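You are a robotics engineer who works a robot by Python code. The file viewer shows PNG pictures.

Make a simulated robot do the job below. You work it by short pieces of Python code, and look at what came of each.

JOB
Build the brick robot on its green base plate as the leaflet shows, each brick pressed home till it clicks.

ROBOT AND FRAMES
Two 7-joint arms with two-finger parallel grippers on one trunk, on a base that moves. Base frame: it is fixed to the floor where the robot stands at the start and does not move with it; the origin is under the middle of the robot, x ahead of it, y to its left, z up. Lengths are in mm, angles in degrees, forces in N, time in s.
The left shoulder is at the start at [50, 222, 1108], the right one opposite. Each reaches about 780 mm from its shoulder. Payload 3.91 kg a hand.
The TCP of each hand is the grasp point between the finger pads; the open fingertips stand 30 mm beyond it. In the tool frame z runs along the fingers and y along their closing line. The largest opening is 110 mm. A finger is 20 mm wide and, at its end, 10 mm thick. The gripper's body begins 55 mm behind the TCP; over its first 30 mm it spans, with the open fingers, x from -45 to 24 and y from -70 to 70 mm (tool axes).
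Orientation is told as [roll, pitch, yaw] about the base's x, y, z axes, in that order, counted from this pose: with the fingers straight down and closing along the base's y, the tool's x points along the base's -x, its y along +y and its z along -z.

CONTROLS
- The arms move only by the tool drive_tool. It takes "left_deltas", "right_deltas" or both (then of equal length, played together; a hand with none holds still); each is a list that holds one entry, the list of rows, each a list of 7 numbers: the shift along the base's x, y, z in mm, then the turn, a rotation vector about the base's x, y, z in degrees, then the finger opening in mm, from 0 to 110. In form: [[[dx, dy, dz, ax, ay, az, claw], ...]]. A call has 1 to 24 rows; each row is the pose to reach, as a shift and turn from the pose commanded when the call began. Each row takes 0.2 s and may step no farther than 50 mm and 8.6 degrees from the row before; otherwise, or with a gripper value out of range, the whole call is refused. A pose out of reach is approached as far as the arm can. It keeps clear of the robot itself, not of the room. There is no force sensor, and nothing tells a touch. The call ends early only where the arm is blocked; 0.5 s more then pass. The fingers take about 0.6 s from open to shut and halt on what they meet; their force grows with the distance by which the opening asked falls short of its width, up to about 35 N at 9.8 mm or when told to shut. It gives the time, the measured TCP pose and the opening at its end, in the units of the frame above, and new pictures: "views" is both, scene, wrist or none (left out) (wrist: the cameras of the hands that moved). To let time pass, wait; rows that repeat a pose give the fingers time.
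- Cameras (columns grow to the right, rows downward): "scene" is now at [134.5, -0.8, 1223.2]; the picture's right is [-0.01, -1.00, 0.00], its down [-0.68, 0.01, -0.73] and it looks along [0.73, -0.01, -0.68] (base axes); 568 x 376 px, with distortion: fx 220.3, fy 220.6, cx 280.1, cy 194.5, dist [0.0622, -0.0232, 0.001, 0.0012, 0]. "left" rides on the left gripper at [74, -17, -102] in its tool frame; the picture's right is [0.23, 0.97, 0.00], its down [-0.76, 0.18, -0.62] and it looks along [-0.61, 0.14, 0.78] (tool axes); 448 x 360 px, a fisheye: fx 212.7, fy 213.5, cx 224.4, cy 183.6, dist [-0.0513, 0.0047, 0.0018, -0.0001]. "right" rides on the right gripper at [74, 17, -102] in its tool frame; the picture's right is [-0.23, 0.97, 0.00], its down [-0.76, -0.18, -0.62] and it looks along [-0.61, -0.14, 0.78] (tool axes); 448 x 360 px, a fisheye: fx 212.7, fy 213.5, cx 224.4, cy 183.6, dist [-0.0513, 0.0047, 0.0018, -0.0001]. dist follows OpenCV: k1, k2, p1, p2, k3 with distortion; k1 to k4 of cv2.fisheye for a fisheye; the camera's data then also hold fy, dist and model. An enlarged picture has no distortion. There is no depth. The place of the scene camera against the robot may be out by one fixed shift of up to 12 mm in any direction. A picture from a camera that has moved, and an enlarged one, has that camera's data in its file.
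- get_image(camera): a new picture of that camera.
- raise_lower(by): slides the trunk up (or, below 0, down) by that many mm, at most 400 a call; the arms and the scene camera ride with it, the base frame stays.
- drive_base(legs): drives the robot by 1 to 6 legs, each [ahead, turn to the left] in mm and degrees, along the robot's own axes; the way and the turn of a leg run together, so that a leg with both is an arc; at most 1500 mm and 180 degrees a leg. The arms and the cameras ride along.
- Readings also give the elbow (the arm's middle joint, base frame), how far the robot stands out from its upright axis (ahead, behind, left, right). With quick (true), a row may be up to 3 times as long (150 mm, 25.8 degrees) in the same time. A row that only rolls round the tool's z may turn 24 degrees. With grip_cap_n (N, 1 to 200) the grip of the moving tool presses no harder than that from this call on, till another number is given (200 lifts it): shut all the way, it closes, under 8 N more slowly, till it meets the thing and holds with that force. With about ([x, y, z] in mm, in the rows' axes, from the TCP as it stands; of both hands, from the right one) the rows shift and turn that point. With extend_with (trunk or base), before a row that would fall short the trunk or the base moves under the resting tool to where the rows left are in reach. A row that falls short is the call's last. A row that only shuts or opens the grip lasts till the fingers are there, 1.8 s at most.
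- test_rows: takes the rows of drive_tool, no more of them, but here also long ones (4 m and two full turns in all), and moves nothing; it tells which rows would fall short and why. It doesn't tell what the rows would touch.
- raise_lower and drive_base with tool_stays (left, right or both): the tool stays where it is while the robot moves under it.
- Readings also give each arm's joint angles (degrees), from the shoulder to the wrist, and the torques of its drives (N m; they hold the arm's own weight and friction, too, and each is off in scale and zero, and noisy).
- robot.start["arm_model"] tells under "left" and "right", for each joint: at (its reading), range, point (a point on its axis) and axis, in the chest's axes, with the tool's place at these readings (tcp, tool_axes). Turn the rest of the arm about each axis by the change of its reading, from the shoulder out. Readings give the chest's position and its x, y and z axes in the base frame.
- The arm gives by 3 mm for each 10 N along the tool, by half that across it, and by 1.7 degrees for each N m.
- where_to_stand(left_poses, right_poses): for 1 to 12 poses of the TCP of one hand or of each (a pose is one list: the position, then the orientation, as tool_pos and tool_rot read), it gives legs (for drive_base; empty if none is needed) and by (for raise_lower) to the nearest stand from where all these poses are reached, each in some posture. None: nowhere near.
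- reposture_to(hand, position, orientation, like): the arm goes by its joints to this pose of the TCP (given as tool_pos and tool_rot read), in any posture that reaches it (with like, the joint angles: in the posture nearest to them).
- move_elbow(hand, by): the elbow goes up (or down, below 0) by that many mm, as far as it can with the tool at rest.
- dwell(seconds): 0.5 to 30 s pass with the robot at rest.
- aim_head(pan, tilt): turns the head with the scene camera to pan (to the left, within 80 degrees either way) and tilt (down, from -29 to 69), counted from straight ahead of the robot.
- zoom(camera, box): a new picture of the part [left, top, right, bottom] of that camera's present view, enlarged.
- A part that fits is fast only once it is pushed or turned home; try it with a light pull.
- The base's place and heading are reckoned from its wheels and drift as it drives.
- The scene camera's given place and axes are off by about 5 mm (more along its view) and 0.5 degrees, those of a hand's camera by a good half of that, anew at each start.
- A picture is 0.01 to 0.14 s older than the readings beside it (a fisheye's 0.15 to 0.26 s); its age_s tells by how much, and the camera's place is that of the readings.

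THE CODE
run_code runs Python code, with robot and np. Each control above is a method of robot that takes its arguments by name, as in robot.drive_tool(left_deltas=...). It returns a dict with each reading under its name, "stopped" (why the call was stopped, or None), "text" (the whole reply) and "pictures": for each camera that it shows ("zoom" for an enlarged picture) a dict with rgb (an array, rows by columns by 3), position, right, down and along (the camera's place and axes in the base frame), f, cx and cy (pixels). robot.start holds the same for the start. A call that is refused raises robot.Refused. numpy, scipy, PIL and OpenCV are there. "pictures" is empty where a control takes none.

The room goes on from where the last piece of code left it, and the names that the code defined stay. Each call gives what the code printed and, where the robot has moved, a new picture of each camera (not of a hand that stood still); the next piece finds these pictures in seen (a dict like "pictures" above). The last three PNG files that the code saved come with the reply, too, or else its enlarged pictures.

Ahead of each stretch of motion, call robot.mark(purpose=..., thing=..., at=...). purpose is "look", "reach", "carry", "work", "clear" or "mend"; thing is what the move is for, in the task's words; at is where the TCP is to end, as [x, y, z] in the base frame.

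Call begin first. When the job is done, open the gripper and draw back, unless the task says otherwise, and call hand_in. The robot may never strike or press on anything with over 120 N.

Request:
begin()

```text
The code runs in /workdir/runs/start0.
clock: 0.0
left_tool_pos: [473.9, 184.2, 1060.9]
left_tool_rot: [0.0, 0.0, 0.0]
left_grip_width: 110.2
left_joint angles: [106.2, 38.5, -86.4, 88.2, -77.5, 103.8, -128.4]
left_joint torques: [16.26, -0.99, 5.52, -1.27, -0.01, -0.15, -0.02]
left_elbow: [284.4, 395.0, 1177.5]
right_tool_pos: [359.3, -184.9, 1034.6]
right_tool_rot: [0.0, 0.0, 0.0]
right_grip_width: 110.2
right_joint angles: [84.9, 47.0, -59.3, 119.0, -79.4, 115.2, -106.6]
right_joint torques: [12.92, 0.25, 4.12, -1.41, 0.01, -0.03, -0.01]
right_elbow: [266.4, -428.9, 1097.8]
trunk travel left (down, up): [-350.0, 132.0]
robot x, y, heading: [1.1, -1.8, -0.0]
stands out: [521.0, 293.0, 456.0, 497.0]
chest position: [0.6, -0.5, 1106.5]
chest axes: [[1.0, 0.0, 0.0], [0.0, 1.0, 0.0], [0.0, 0.0, 1.0]]
head pan, tilt: [-0.5, 42.7]
at 0 s; pictures: scene, right, left
```

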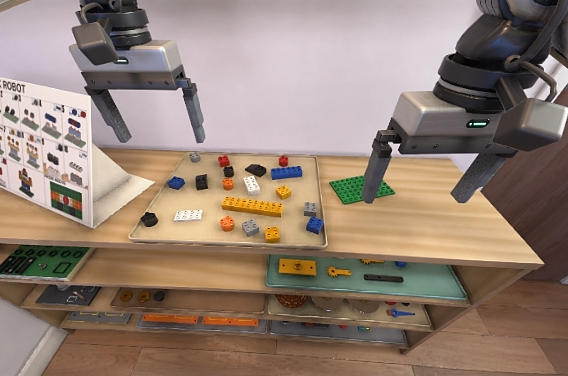

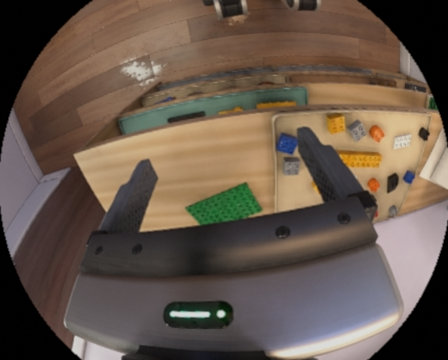

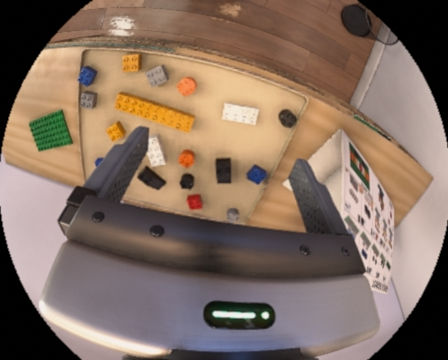

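```python
print(robot.start.keys())
print(robot.start['text'])
p=robot.start['pictures']
for k,v in p.items(): print(k,{a:b for a,b in v.items() if a!='rgb'})
r=robot.zoom(camera='scene',box=[0,70,120,230])
print(r['text'])
r=robot.zoom(camera='scene',box=[125,140,335,255])
r=robot.zoom(camera='scene',box=[315,160,410,220])
```

```text
dict_keys(['stopped', 'text', 'clock', 'left_tool_pos', 'left_tool_rot', 'left_grip_width', 'left_joint angles', 'left_joint torques', 'left_elbow', 'right_tool_pos', 'right_tool_rot', 'right_grip_width', 'right_joint angles', 'right_joint torques', 'right_elbow', 'trunk travel left (down, up)', 'robot x, y, heading', 'stands out', 'chest position', 'chest axes', 'head pan, tilt', 'pictures', 'arm_model'])
clock: 0.0
left_tool_pos: [473.9, 184.2, 1060.9]
left_tool_rot: [0.0, 0.0, 0.0]
left_grip_width: 110.2
left_joint angles: [106.2, 38.5, -86.4, 88.2, -77.5, 103.8, -128.4]
left_joint torques: [16.26, -0.99, 5.52, -1.27, -0.01, -0.15, -0.02]
left_elbow: [284.4, 395.0, 1177.5]
right_tool_pos: [359.3, -184.9, 1034.6]
right_tool_rot: [0.0, 0.0, 0.0]
right_grip_width: 110.2
right_joint angles: [84.9, 47.0, -59.3, 119.0, -79.4, 115.2, -106.6]
right_joint torques: [12.92, 0.25, 4.12, -1.41, 0.01, -0.03, -0.01]
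right_elbow: [266.4, -428.9, 1097.8]
trunk travel left (down, up): [-350.0, 132.0]
robot x, y, heading: [1.1, -1.8, -0.0]
stands out: [521.0, 293.0, 456.0, 497.0]
chest position: [0.6, -0.5, 1106.5]
chest axes: [[1.0, 0.0, 0.0], [0.0, 1.0, 0.0], [0.0, 0.0, 1.0]]
head pan, tilt: [-0.5, 42.7]
scene {'position': array([ 1.3450e+02, -8.0000e-01,  1.2232e+03]), 'right': array([-0.0091, -1.    ,  0.    ]), 'down': array([-0.6786,  0.0062, -0.7345]), 'along': array([ 0.7345, -0.0067, -0.6786]), 'f': 220.3, 'cx': 280.1, 'cy': 194.5, 'fy': 220.6, 'dist': array([ 0.0622, -0.0232,  0.001 ,  0.0012,  0.    ]), 'model': 'radial', 'age_s': 0.036}
right {'position': array([ 284.9, -166.8, 1137.3]), 'right': array([ 2.283e-01,  9.736e-01, -7.000e-04]), 'down': array([ 0.761 , -0.1781,  0.6239]), 'along': array([ 0.6072, -0.143 , -0.7815]), 'f': 212.7, 'cx': 224.4, 'cy': 183.6, 'fy': 213.5, 'dist': array([-0.0513,  0.0047,  0.0018, -0.0001]), 'model': 'fisheye', 'age_s': 0.178}
left {'position': array([ 400.2,  168.5, 1163.3]), 'right': array([-2.271e-01,  9.738e-01, -1.000e-04]), 'down': array([0.7606, 0.1774, 0.6246]), 'along': array([ 0.6082,  0.1418, -0.781 ]), 'f': 212.7, 'cx': 224.4, 'cy': 183.6, 'fy': 213.5, 'dist': array([-0.0513,  0.0047,  0.0018, -0.0001]), 'model': 'fisheye', 'age_s': 0.221}
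2.42 times; it has an f, cx and cy of its own
at 0 s; pictures: 002_zoom.png, 003_zoom.png, 004_zoom.png
```

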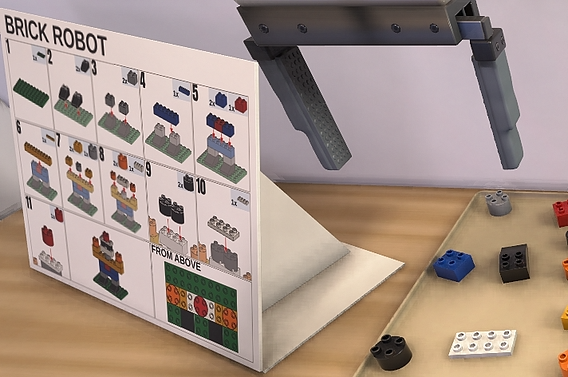

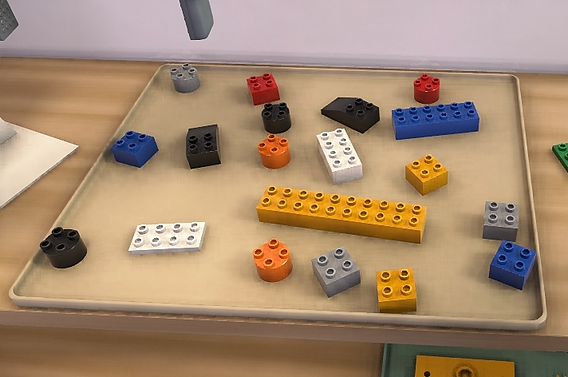

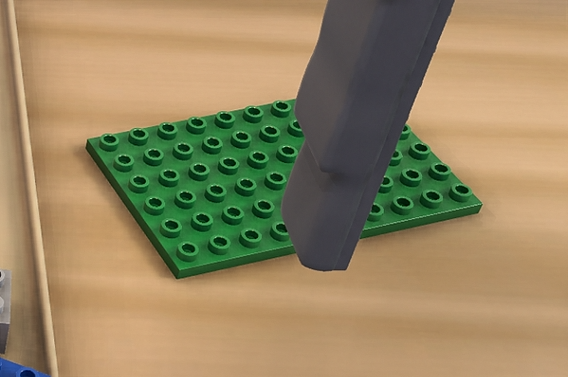

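```python
r=robot.zoom(camera='scene',box=[0,90,48,140]); print(r['text'])
r=robot.zoom(camera='scene',box=[40,90,100,160])
r=robot.zoom(camera='scene',box=[0,125,60,185])
```

```text
7.75 times; it has an f, cx and cy of its own
at 0 s; pictures: 005_zoom.png, 006_zoom.png, 007_zoom.png
```

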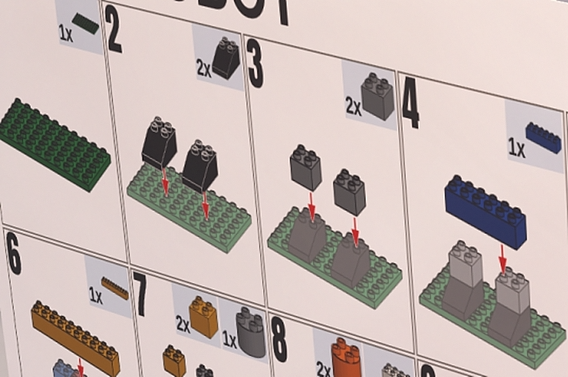

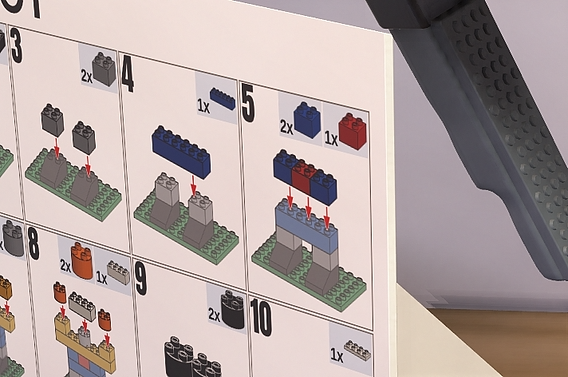

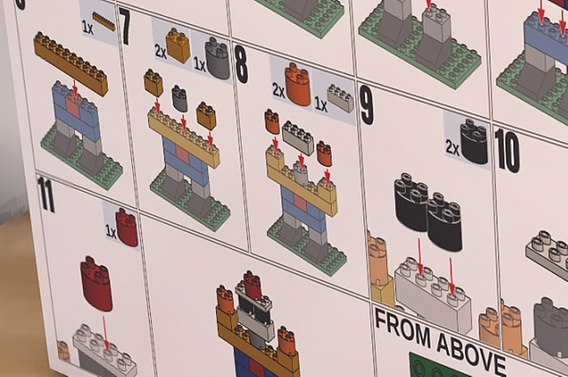

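```python
import cv2, PIL.Image as I
def save(n,a): I.fromarray(np.ascontiguousarray(a).astype(np.uint8)).save(n)
def proj(c,P):
    P=np.asarray(P,float); d=P-c['position']
    x=d@c['right'];y=d@c['down'];z=d@c['along']
    fy=c.get('fy',c['f']); m=c.get('model',None); D=c.get('dist',None)
    if m=='fisheye':
        r=np.hypot(x,y)+1e-12; th=np.arctan2(r,z); k=D
        td=th*(1+k[0]*th**2+k[1]*th**4+k[2]*th**6+k[3]*th**8)
        u=td*x/r; v=td*y/r
    else:
        u=x/z;v=y/z
        if D is not None:
            r2=u*u+v*v; k=1+D[0]*r2+D[1]*r2**2+D[4]*r2**3
            u,v=u*k+2*D[2]*u*v+D[3]*(r2+2*u*u), v*k+D[2]*(r2+2*v*v)+2*D[3]*u*v
    return np.stack([c['f']*u+c['cx'],fy*v+c['cy']],-1)
def ray(c,uv):
    uv=np.asarray(uv,float).reshape(-1,1,2); fy=c.get('fy',c['f'])
    K=np.array([[c['f'],0,c['cx']],[0,fy,c['cy']],[0,0,1]]); m=c.get('model',None); D=c.get('dist',None)
    if m=='fisheye': n=cv2.fisheye.undistortPoints(uv,K,np.asarray(D,float))
    else: n=cv2.undistortPoints(uv,K,None if D is None else np.asarray(D,float))
    n=n.reshape(-1,2)
    d=n[:,:1]*c['right']+n[:,1:]*c['down']+c['along']
    return d/np.linalg.norm(d,axis=1,keepdims=True)
def hit(c,uv,z):
    d=ray(c,uv); t=(z-c['position'][2])/d[:,2]
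    return c['position']+d*t[:,None]
def tri(obs):
    A=np.zeros((3,3));b=np.zeros(3);L=[]
    for c,uv in obs:
        d=ray(c,uv)[0];M=np.eye(3)-np.outer(d,d);A+=M;b+=M@c['position'];L.append((M,c['position']))
    P=np.linalg.solve(A,b); return P,[float(np.linalg.norm(M@(P-o))) for M,o in L]
def zoom(cam,box): return robot.zoom(camera=cam,box=[float(b) for b in box])['pictures']['zoom']
S0=robot.start['pictures']['scene'];L0=robot.start['pictures']['left'];R0=robot.start['pictures']['right']
z1=zoom('scene',[0,70,120,230]);print({a:b for a,b in z1.items() if a!='rgb'},z1['rgb'].shape)
tiles=[]
for y in range(70,230,35):
  for x in (0,45):
    tiles.append(zoom('scene',[x,y,x+65,y+45]))
```

```text
{'position': array([ 1.3450e+02, -8.0000e-01,  1.2232e+03]), 'right': array([-0.0091, -1.    ,  0.    ]), 'down': array([-0.6786,  0.0062, -0.7345]), 'along': array([ 0.7345, -0.0067, -0.6786]), 'f': 534.0, 'cx': 703.2, 'cy': 292.8, 'age_s': 0.036} (377, 568, 3)
at 0 s; pictures: 016_zoom.png, 017_zoom.png, 018_zoom.png
```

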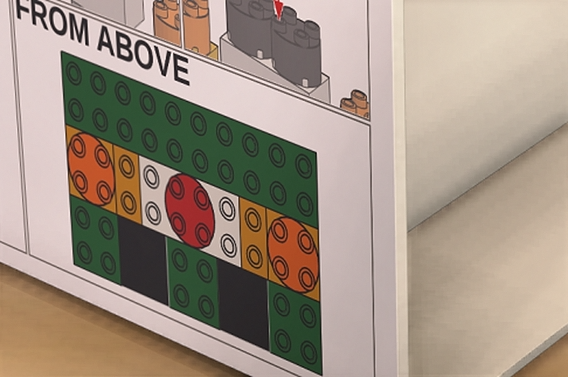

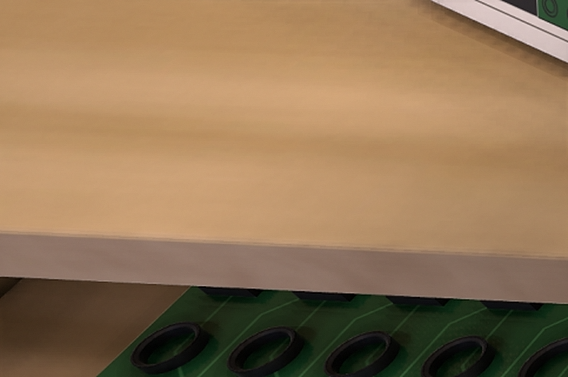

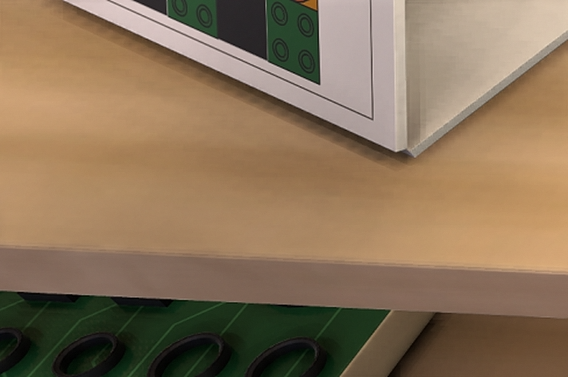

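```python
src=np.float32([[-8,8],[256,61],[260,371],[28,266]]);W,H=1800,1350
Hm=cv2.getPerspectiveTransform(np.float32([[0,0],[W,0],[W,H],[0,H]]),src)
out=np.zeros((H,W,3),np.uint8)
def K(c): return np.array([[c['f'],0,c['cx']],[0,c['f'],c['cy']],[0,0,1.]])
tiles=[z1]+[zoom('scene',[x,y,x+65,y+45]) for y in range(70,230,30) for x in (0,20,45)]
for t in tiles:
    M=K(t)@np.linalg.inv(K(z1))@Hm
    w=cv2.warpPerspective(t['rgb'],M,(W,H),flags=cv2.INTER_CUBIC|cv2.WARP_INVERSE_MAP)
    m=np.zeros(t['rgb'].shape[:2],np.uint8);m[3:-3,3:-3]=1
    m=cv2.warpPerspective(m,M,(W,H),flags=cv2.INTER_NEAREST|cv2.WARP_INVERSE_MAP)
    out[m>0]=w[m>0]
save('leaf_a.png',out[100:560]);save('leaf_b.png',out[520:950]);save('leaf_c.png',out[900:])
```

```text
at 0 s; pictures: leaf_a.png, leaf_b.png, leaf_c.png
```

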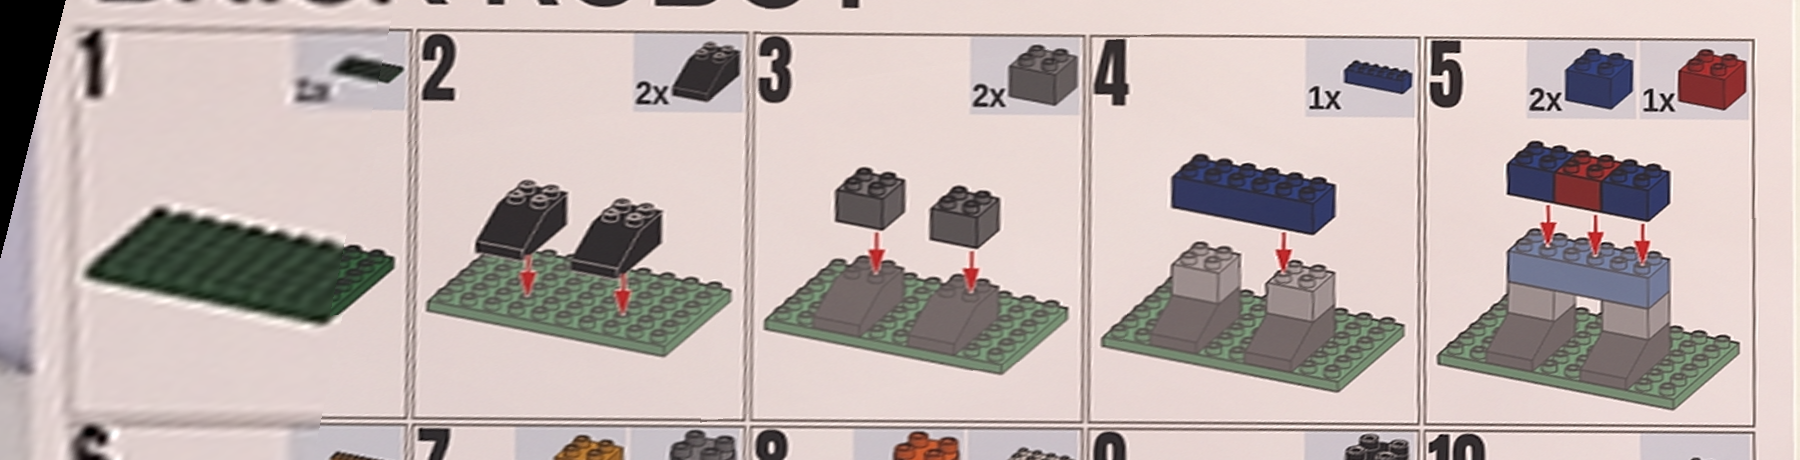

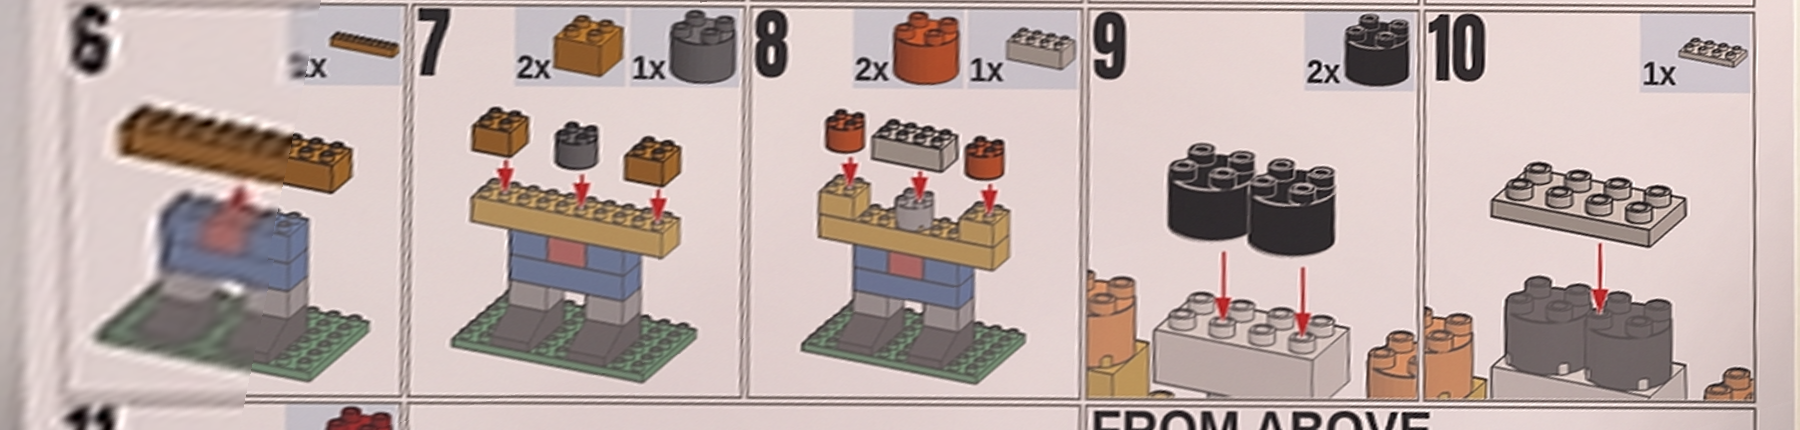

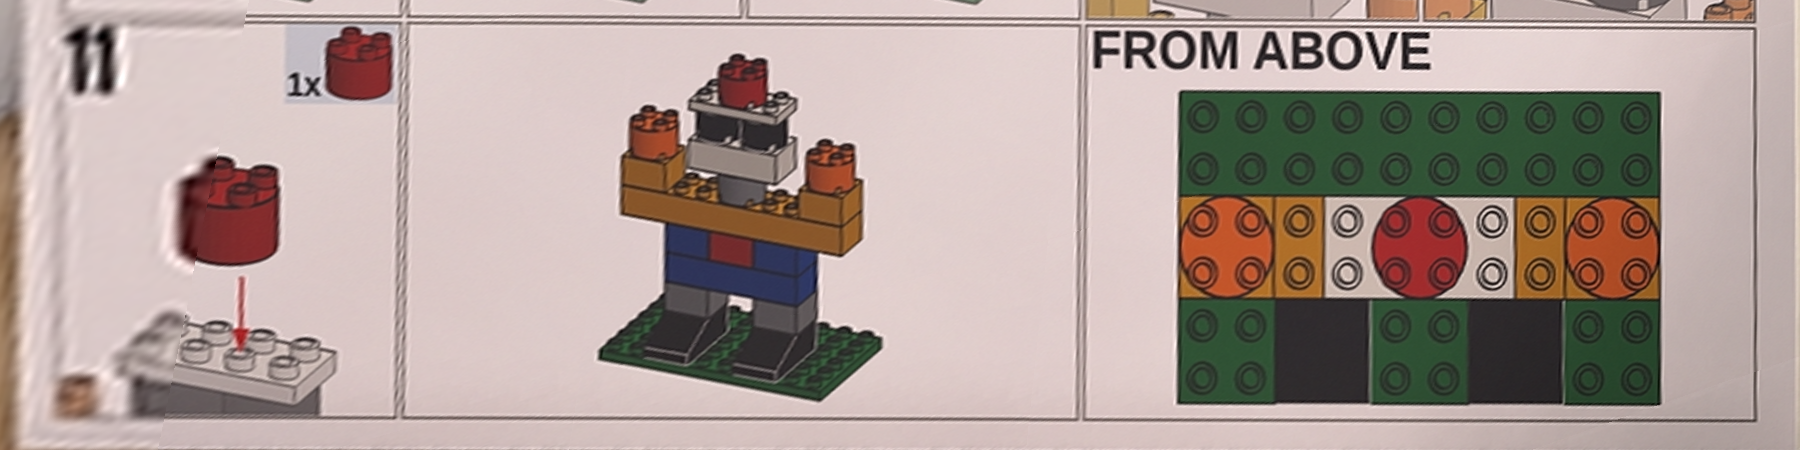

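```python
zl=zoom('left',[20,40,180,170]);zl2=zoom('left',[140,60,310,230]);zr=zoom('right',[175,160,285,240])
for z in (zl,zl2,zr): print({a:b for a,b in z.items() if a!='rgb'},z['rgb'].shape)
print(robot.start['arm_model'])
```

```text
{'position': array([ 400.2,  168.5, 1163.3]), 'right': array([-2.271e-01,  9.738e-01, -1.000e-04]), 'down': array([0.7606, 0.1774, 0.6246]), 'along': array([ 0.6082,  0.1418, -0.781 ]), 'f': 215.4, 'cx': 461.7, 'cy': 461.7, 'age_s': 0.221} (448, 448, 3)
{'position': array([ 400.2,  168.5, 1163.3]), 'right': array([-2.271e-01,  9.738e-01, -1.000e-04]), 'down': array([0.7606, 0.1774, 0.6246]), 'along': array([ 0.6082,  0.1418, -0.781 ]), 'f': 448.3, 'cx': 221.9, 'cy': 333.1, 'age_s': 0.221} (448, 448, 3)
{'position': array([ 284.9, -166.8, 1137.3]), 'right': array([ 2.283e-01,  9.736e-01, -7.000e-04]), 'down': array([ 0.761 , -0.1781,  0.6239]), 'along': array([ 0.6072, -0.143 , -0.7815]), 'f': 818.9, 'cx': 199.8, 'cy': 155.9, 'age_s': 0.178} (448, 448, 3)
{'left': {'at': [106.17, 38.49, -86.43, 88.18, -77.51, 103.84, -128.37], 'range': [[-66.0, 170.0], [-23.0, 147.0], [-147.0, 147.0], [2.0, 144.0], [-164.0, 164.0], [-115.0, 115.0], [-172.0, 172.0]], 'point': [[50.0, 157.8, 0.0], [50.0, 222.2, 0.0], [117.1, 277.8, 19.5], [285.3, 391.8, 69.5], [355.5, 334.6, 95.8], [473.6, 185.6, 142.7], [473.6, 185.6, 87.7]], 'axis': [[0.0, -1.0, 0.0], [-0.2784, 0.0, 0.9605], [-0.7517, -0.6224, -0.2179], [0.3151, -0.0488, -0.9478], [-0.6029, 0.761, -0.2396], [0.7838, 0.621, 0.0005], [-0.0006, 0.0, 1.0]], 'slides': [False, False, False, False, False, False, False], 'tcp': [473.7, 185.6, -47.3], 'tool_axes': [[-1.0, -0.0005, -0.0006], [-0.0005, 1.0, 0.0], [0.0006, 0.0, -1.0]]}, 'right': {'at': [84.95, 46.95, -59.33, 118.96, -79.4, 115.16, -106.55], 'range':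 [[-66.0, 170.0], [-23.0, 147.0], [-147.0, 147.0], [2.0, 144.0], [-164.0, 164.0], [-115.0, 115.0], [-172.0, 172.0]], 'point': [[50.0, -157.8, 0.0], [50.0, -222.2, 0.0], [110.7, -287.5, -5.4], [265.8, -428.0, -8.8], [307.9, -355.1, 33.7], [358.5, -185.2, 117.0], [358.5, -185.2, 62.0]], 'axis': [[0.0, -1.0, 0.0], [-0.088, 0.0, -0.9961], [0.6799, -0.7308, -0.0601], [-0.2956, -0.3482, 0.8896], [0.258, 0.8675, 0.4252], [-0.9585, 0.2851, -0.0001], [0.0001, 0.0, -1.0]], 'slides': [False, False, False, False, False, False, False], 'tcp': [358.5, -185.2, -73.0], 'tool_axes': [[-1.0, 0.0002, -0.0001], [0.0002, 1.0, 0.0], [0.0001, 0.0, -1.0]]}}
at 0 s; pictures: 037_zoom.png, 038_zoom.png, 039_zoom.png
```

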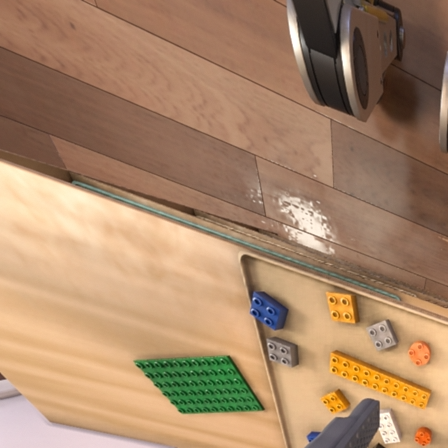

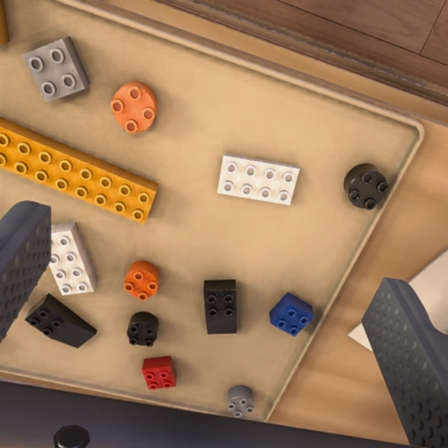

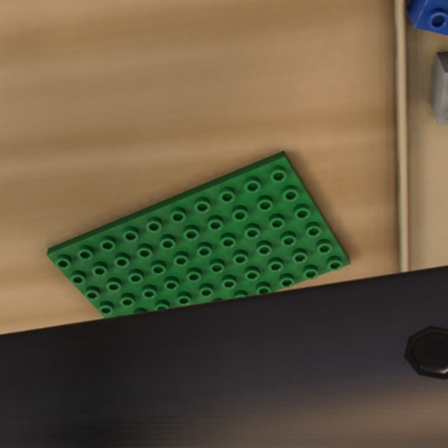

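```python
ps=zoom('scene',[322,165,404,215]);pl=zoom('left',[22,100,82,160]);pr=zoom('right',[184,168,264,232])
for z in (ps,pl,pr): print({a:b for a,b in z.items() if a in('f','cx','cy')},z['rgb'].shape)
for n,z in zip('slr',(ps,pl,pr)): save(f'p{n}.png',cv2.resize(z['rgb'],None,fx=2,fy=2,interpolation=cv2.INTER_CUBIC))
```

```text
{'f': 1566.7, 'cx': -296.9, 'cy': 220.1} (377, 568, 3)
{'f': 483.7, 'cx': 845.6, 'cy': 430.6} (448, 448, 3)
{'f': 1152.1, 'cx': 226.1, 'cy': 131.5} (448, 448, 3)
at 0 s; pictures: ps.png, pl.png, pr.png
```

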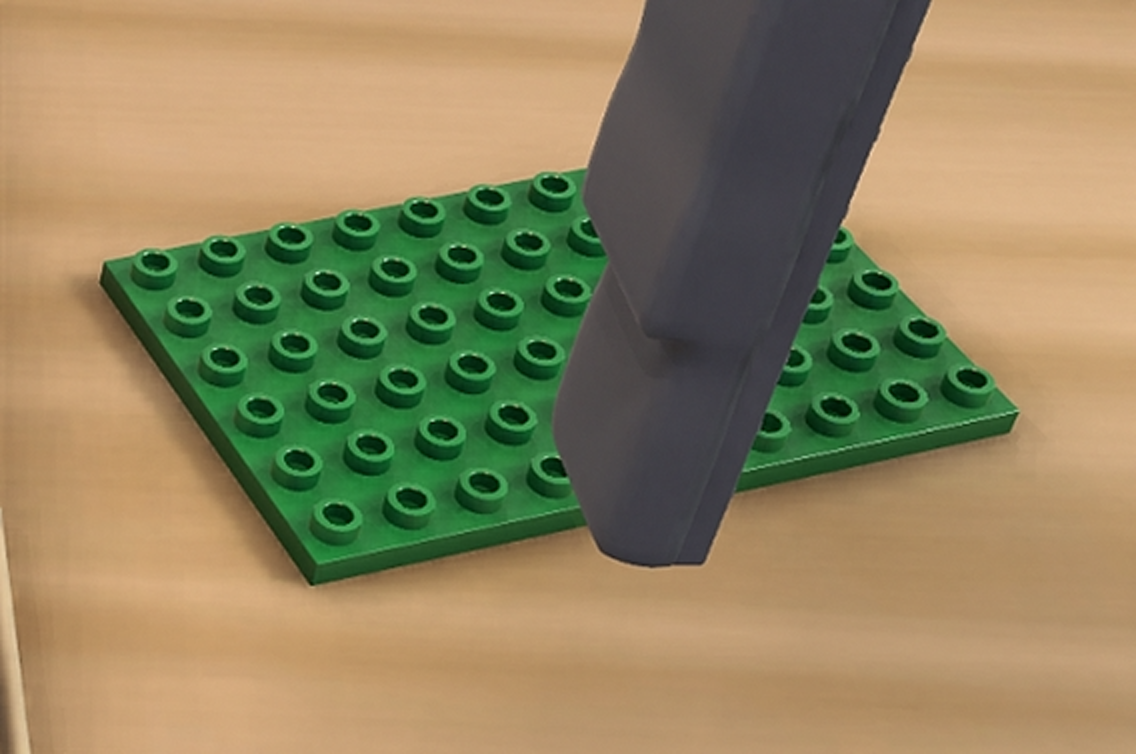

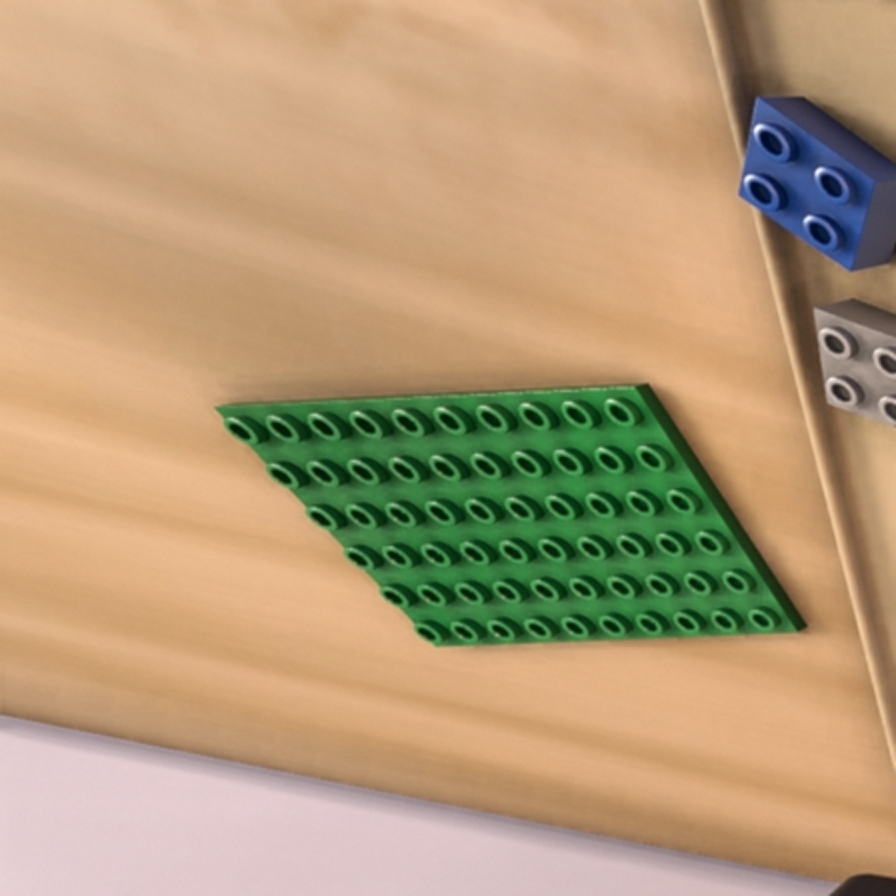

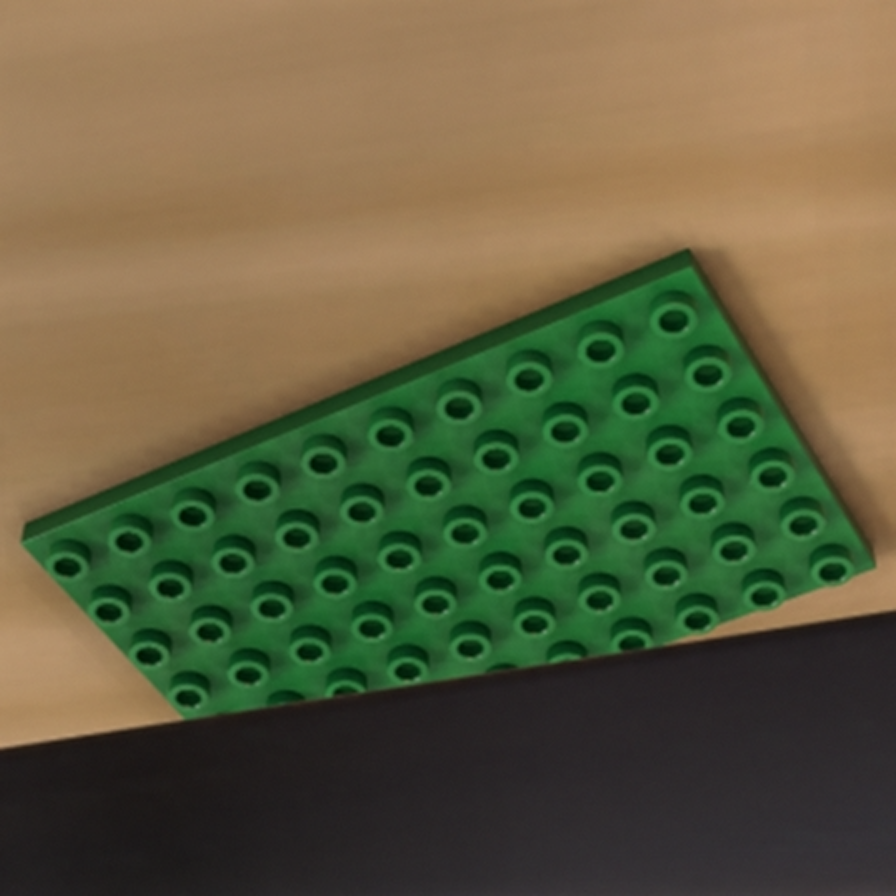

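```python
h=lambda *a: (np.array(a,float)+.5)/2-.5
# near-left, near-right, far-left
obs={'NL':[(ps,h(336,515)),(pl,h(618,411)),(pr,h(674,319))],
'NR':[(ps,h(970,378)),(pl,h(240,431)),(pr,h(67,566))],
'FL':[(ps,h(152,261)),(pl,h(760,617)),(pr,h(832,571))]}
P={}
for k,o in obs.items():
    P[k],e=tri(o);print(k,P[k].round(1),np.round(e,1),tri(o[1:])[0].round(1),np.round(tri(o[1:])[1],1))
print(np.linalg.norm(P['NL']-P['NR'])/9,np.linalg.norm(P['NL']-P['FL'])/5)
```

```text
NL [ 578.8 -190.1  788.9] [1.7 1.9 1.2] [ 578.9 -190.9  787.4] [1.3 1.3]
NR [ 618.9 -330.7  787.9] [2.1 2.4 0.6] [ 619.  -331.4  786.1] [1.3 1.3]
FL [ 655.7 -168.1  790. ] [2.7 2.8 1.9] [ 656.  -169.5  787.7] [1.8 1.8]
16.248972979076374 15.990176560134525
at 0 s; pictures: none, as the robot has not moved
```

```python
def ortho(cams,z,x0,x1,y0,y1,s=2.0,grid=50):
    # picture: up = +x, left = +y
    xs=x1-(np.arange(int((x1-x0)*s))+.5)/s; ys=y1-(np.arange(int((y1-y0)*s))+.5)/s
    Pm=np.stack(np.broadcast_arrays(xs[:,None],ys[None,:],z),-1)
    out=np.zeros(Pm.shape,np.uint8)
    for c in cams:
        uv=proj(c,Pm).astype(np.float32);hh,ww=c['rgb'].shape[:2]
        m=(uv[...,0]>1)&(uv[...,0]<ww-2)&(uv[...,1]>1)&(uv[...,1]<hh-2)&(((Pm-c['position'])@c['along'])>0)
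        w=cv2.remap(c['rgb'],uv[...,0],uv[...,1],cv2.INTER_CUBIC); out[m]=w[m]
    if grid:
        for x in range(int(np.ceil(x0/grid))*grid,int(x1),grid):
            r=int((x1-x)*s); cv2.line(out,(0,r),(12,r),(255,0,255),1);cv2.putText(out,str(x),(14,r+4),0,.4,(255,0,255),1)
            for y in range(int(np.ceil(y0/grid))*grid,int(y1),grid): cv2.circle(out,(int((y1-y)*s),r),1,(255,0,255),-1)
        for y in range(int(np.ceil(y0/grid))*grid,int(y1),grid):
            r=int((y1-y)*s); cv2.line(out,(r,0),(r,12),(255,0,255),1);cv2.putText(out,str(y),(r-10,24),0,.4,(255,0,255),1)
    return out
TS=[S0]+[zoom('scene',[x,y,x+90,y+60]) for x in (125,195,260) for y in (145,195)]
TL=[L0]+[zoom('left',[x,y,x+80,y+80]) for x in (70,145,220) for y in (45,100,160)]
save('o1.png',ortho(TS,804,420,800,-150,380,2.2));save('o2.png',ortho(TL,804,420,800,-150,380,2.2))
save('o3.png',ortho([S0],779,250,900,-700,800,.8,100))
```

```text
at 0 s; pictures: o1.png, o2.png, o3.png
```

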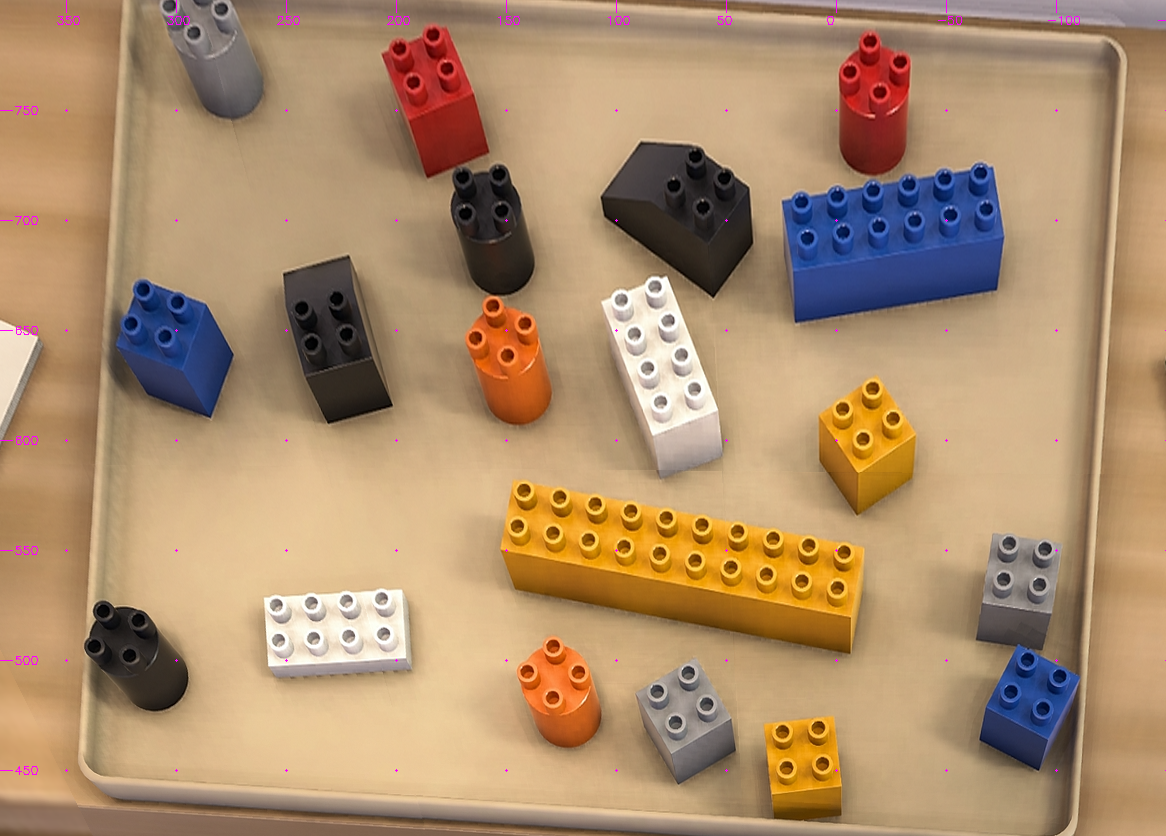

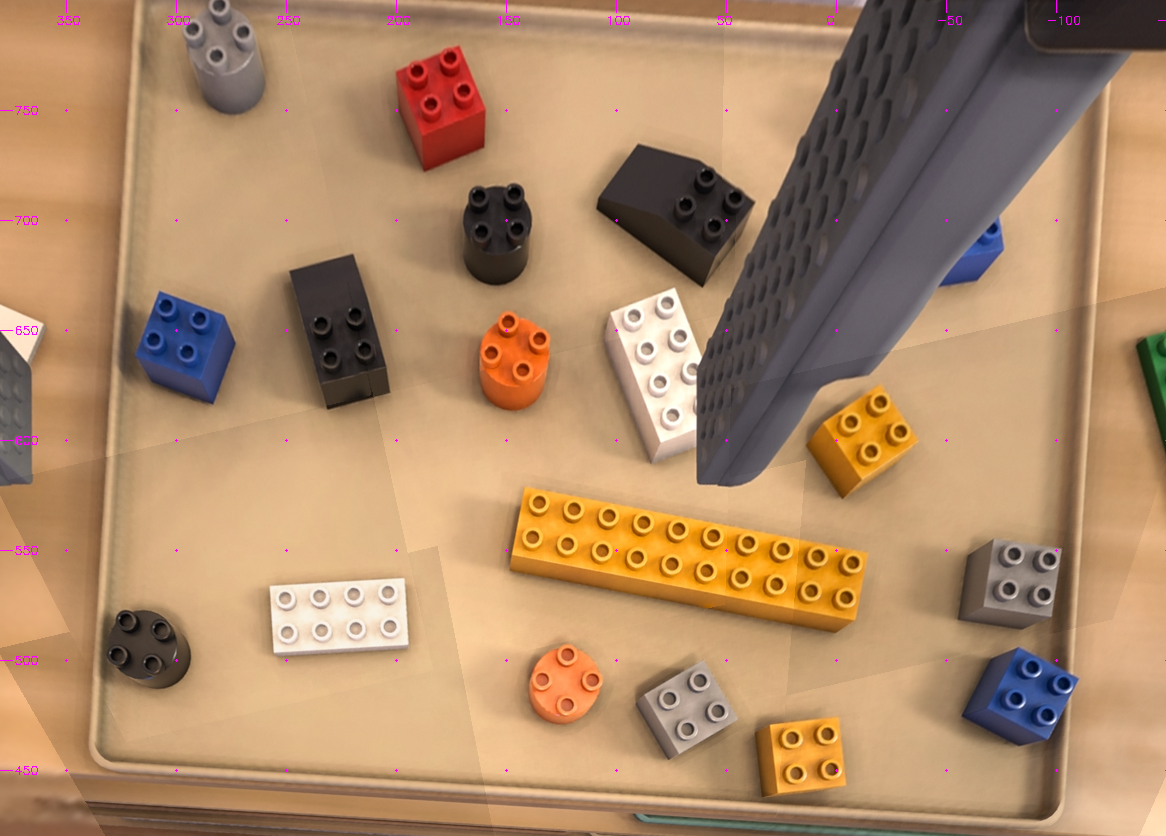

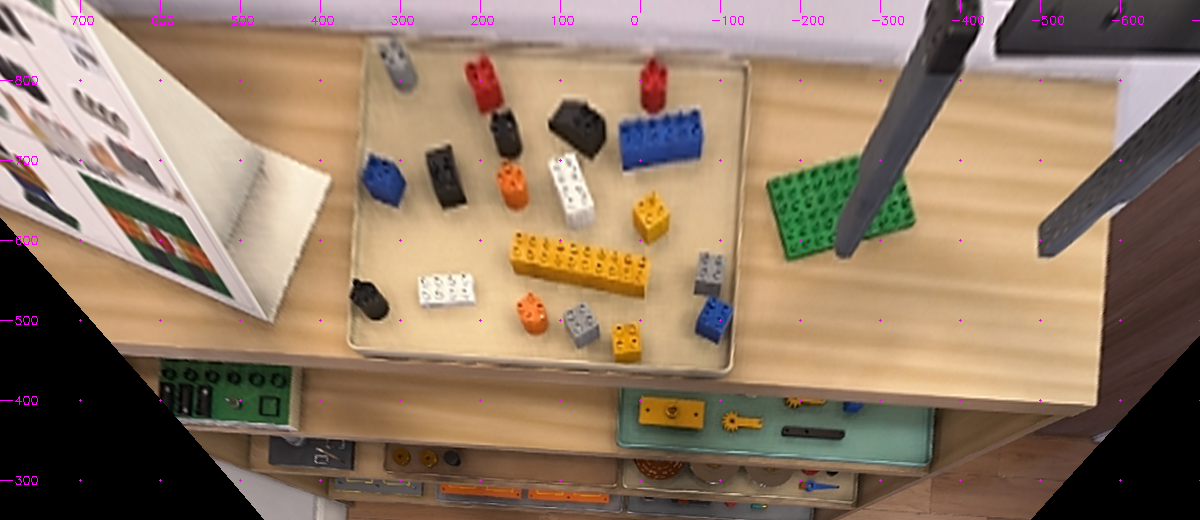

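```python
save('o1.png',ortho([R0],40,-100,600,-600,600,.8,100));save('o2.png',ortho([L0],40,-100,600,-600,600,.8,100))
poses=[[765,280,822,0,0,-10],[765,-15,822,0,0,-30],[505,322,822,0,0,-25],[490,-90,822,0,0,-30],[637,-249,822,0,0,16],[637,-249,1020,0,0,-74],[637,-249,880,0,0,-74],[650,225,822,0,0,-167],[660,-310,980,0,0,-74]]
r=robot.where_to_stand(left_poses=poses);print(r['text'])
r=robot.where_to_stand(right_poses=poses);print(r['text'])
```

```text
legs: [[75.0, 0.0], [0.0, -60.0]]
by: 0.0
legs: [[0.0, 45.0], [106.1, 0.0], [0.0, 15.0]]
by: 0.0
at 0 s; pictures: scene, o1.png, o2.png
```

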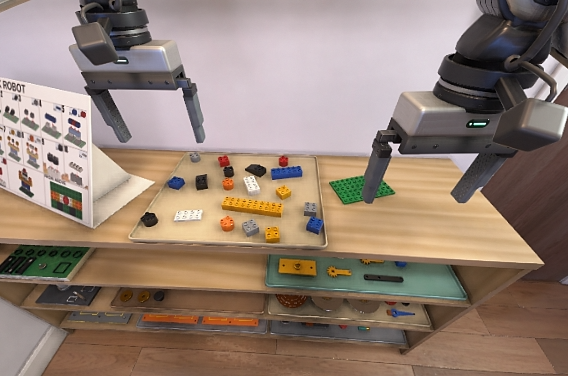

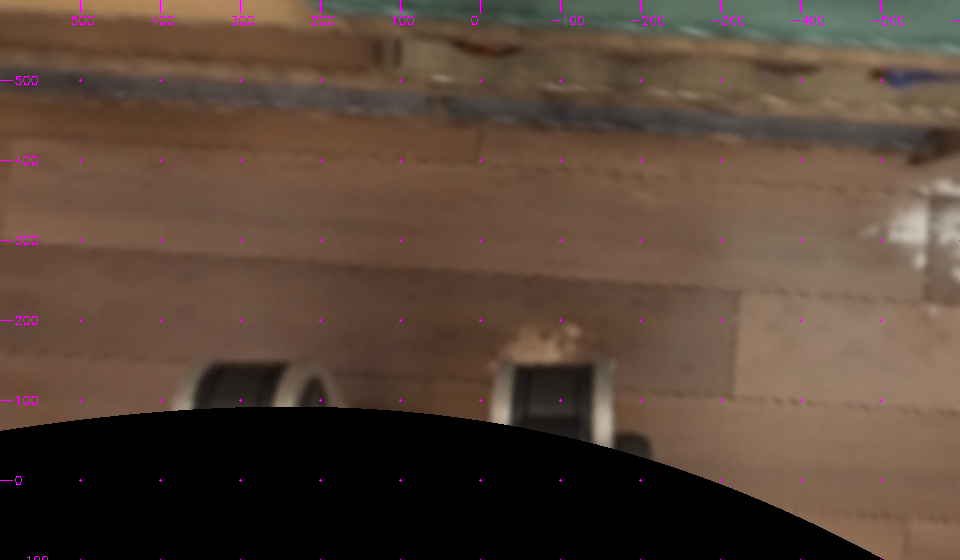

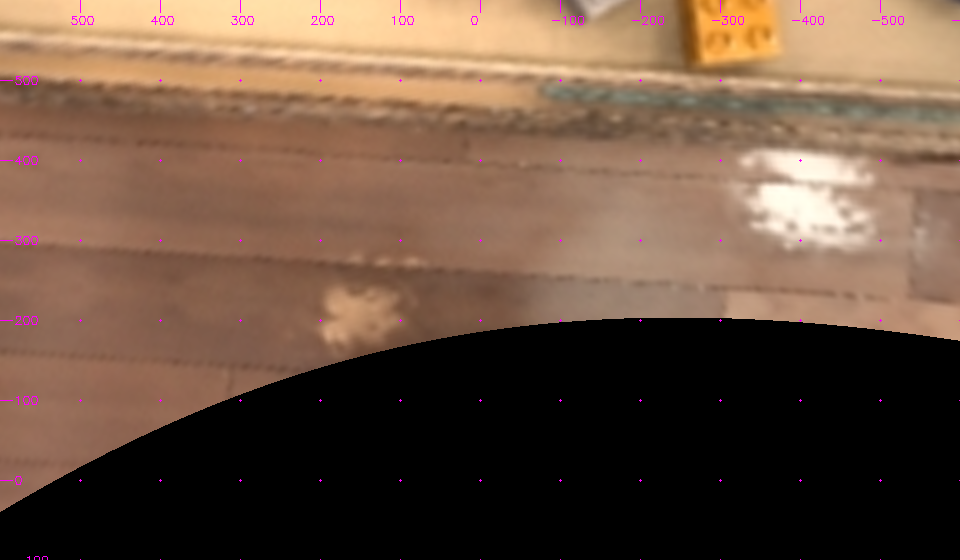

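```python
from scipy.spatial.transform import Rotation as Ro
from scipy.optimize import least_squares
AM=robot.start['arm_model']
R0t=np.diag([-1.,1,-1])
def Rtool(rpy): return Ro.from_euler('xyz',rpy,degrees=True).as_matrix()@R0t
def Rz(a): a=np.radians(a);return np.array([[np.cos(a),-np.sin(a),0],[np.sin(a),np.cos(a),0],[0,0,1]])
def rod(a,t):
    Kx=np.array([[0,-a[2],a[1]],[a[2],0,-a[0]],[-a[1],a[0],0]]);return np.eye(3)+np.sin(t)*Kx+(1-np.cos(t))*Kx@Kx
def fk(hand,q):
    m=AM[hand];R=np.eye(3);t=np.zeros(3);pts=[]
    for i in range(7):
        a=np.array(m['axis'][i]);a/=np.linalg.norm(a);p=np.array(m['point'][i]);pts.append(R@p+t)
        Ri=rod(a,np.radians(q[i]-m['at'][i]));t=R@(p-Ri@p)+t;R=R@Ri
    return R@np.array(m['tcp'])+t,R@np.array(m['tool_axes']).T,pts
def ik(hand,P,R,q0,w=.02):
    rg=np.array(AM[hand]['range'])
    def f(q):
        p,r,_=fk(hand,q);return np.r_[p-P,200*Ro.from_matrix(r@R.T).as_rotvec(),w*(q-q0)]
    s=least_squares(f,np.clip(q0,rg[:,0]+3,rg[:,1]-3),bounds=(rg[:,0]+2,rg[:,1]-2));return s.x,np.linalg.norm(s.fun[:6])
q0=np.array(AM['left']['at'])
for (bx,by,th,dz) in [(130,-35,-30,0),(130,-35,-40,0),(120,-45,-40,40)]:
    print(bx,by,th,dz)
    for p in poses+[[637,-249,822,0,0,-164],[650,225,822,0,0,13],[637,-249,822,0,0,106]]:
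        Pc=Rz(-th)@(np.array(p[:3])-[bx,by,1108+dz]);q,e=ik('left',Pc,Rz(-th)@Rtool(p[3:]),np.array([100,40,-80,80,-80,100,-60.]));print(p,q.round(0),round(e,1))
```

```text
130 -35 -30 0
[765, 280, 822, 0, 0, -10] [  68.   79.  -82.   68.  -90.   76. -170.] 5.5
[765, -15, 822, 0, 0, -30] [  80.   45.  -92.   66.  -93.   79. -158.] 0.0
[505, 322, 822, 0, 0, -25] [  31.  125.  -83.  126.  -90.   37. -170.] 5.7
[490, -90, 822, 0, 0, -30] [  80.   43. -100.  122. -105.   80.  -98.] 0.0
[637, -249, 822, 0, 0, 16] [ 81.  12. -93.  60. -95.  81. -86.] 0.0
[637, -249, 1020, 0, 0, -74] [  97.   14.  -81.   65.  -90.  101. -170.] 14.4
[637, -249, 880, 0, 0, -74] [  89.   15.  -96.   67.  -90.   83. -170.] 10.5
[650, 225, 822, 0, 0, -167] [  82.   94. -101.  105.  -94.   72.   55.] 0.0
[660, -310, 980, 0, 0, -74] [  96.    5.  -89.   52.  -90.   90. -170.] 38.2
[637, -249, 822, 0, 0, -164] [  78.   12.  -87.   59. -100.   84.   94.] 0.0
[650, 225, 822, 0, 0, 13] [  81.   94. -100.  105.  -94.   72. -125.] 0.0
[637, -249, 822, 0, 0, 106] [ 80.  12. -91.  59. -97.  82.   4.] 0.0
130 -35 -40 0
[765, 280, 822, 0, 0, -10] [ 110.   97. -125.   75.  -90.   74. -170.] 7.9
[765, -15, 822, 0, 0, -30] [  79.   63.  -93.   79.  -92.   77. -154.] 0.0
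[505, 322, 822, 0, 0, -25] [  24.  133.  -97.  128.  -90.   19. -170.] 13.4
[490, -90, 822, 0, 0, -30] [  79.   56. -100.  131. -107.   79.  -93.] 0.0
[637, -249, 822, 0, 0, 16] [ 80.  30. -93.  75. -96.  80. -78.] 0.0
[637, -249, 1020, 0, 0, -74] [  98.   29.  -83.   74.  -86.  102. -168.] 0.0
[637, -249, 880, 0, 0, -74] [  86.   31.  -91.   78.  -92.   86. -167.] 0.0
[650, 225, 822, 0, 0, -167] [  87.  111. -107.  109.  -95.   71.   52.] 0.0
[660, -310, 980, 0, 0, -74] [  95.   19.  -87.   60.  -90.   95. -170.] 16.8
[637, -249, 822, 0, 0, -164] [  75.   30.  -84.   75. -102.   85.  101.] 0.0
[650, 225, 822, 0, 0, 13] [  83.  111. -104.  109.  -95.   70. -128.] 0.0
[637, -249, 822, 0, 0, 106] [ 79.  30. -90.  75. -98.  82.  12.] 0.0
120 -45 -40 40
[765, 280, 822, 0, 0, -10] [ 119.   93. -145.   70.  -86.   64. -170.] 16.5
[765, -15, 822, 0, 0, -30] [  75.   61.  -94.   73.  -92.   71. -158.] 0.0
[505, 322, 822, 0, 0, -25] [  22.  124.  -99.  120.  -90.   15. -170.] 9.3
[490, -90, 822, 0, 0, -30] [  76.   57. -105.  127. -113.   74.  -96.] 0.0
[637, -249, 822, 0, 0, 16] [ 77.  30. -94.  72. -98.  76. -81.] 0.0
[637, -249, 1020, 0, 0, -74] [  95.   32.  -85.   77.  -88.   98. -169.] 0.0
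[637, -249, 880, 0, 0, -74] [  83.   32.  -94.   76.  -94.   81. -169.] 0.0
[650, 225, 822, 0, 0, -167] [  83.  107. -111.  103.  -94.   62.   50.] 0.0
[660, -310, 980, 0, 0, -74] [  93.   21.  -91.   62.  -90.   90. -170.] 18.1
[637, -249, 822, 0, 0, -164] [  71.   30.  -84.   72. -105.   81.   98.] 0.0
[650, 225, 822, 0, 0, 13] [  80.  107. -109.  103.  -94.   61. -130.] 0.0
[637, -249, 822, 0, 0, 106] [  75.   30.  -91.   72. -100.   78.    9.] 0.0
at 0 s; pictures: none, as the robot has not moved
```

```python
a=zoom('left',[172,72,202,102]);b=zoom('scene',[258,222,286,246])
save('o1.png',ortho([a],806,460,520,95,155,12,10));save('o2.png',ortho([b],806,420,480,-15,45,12,10))
r=robot.zoom(camera='left',box=[100,120,180,200]);print(r['text'])
```

```text
4.26 times; it has an f, cx and cy of its own
at 0 s; pictures: o1.png, o2.png
```

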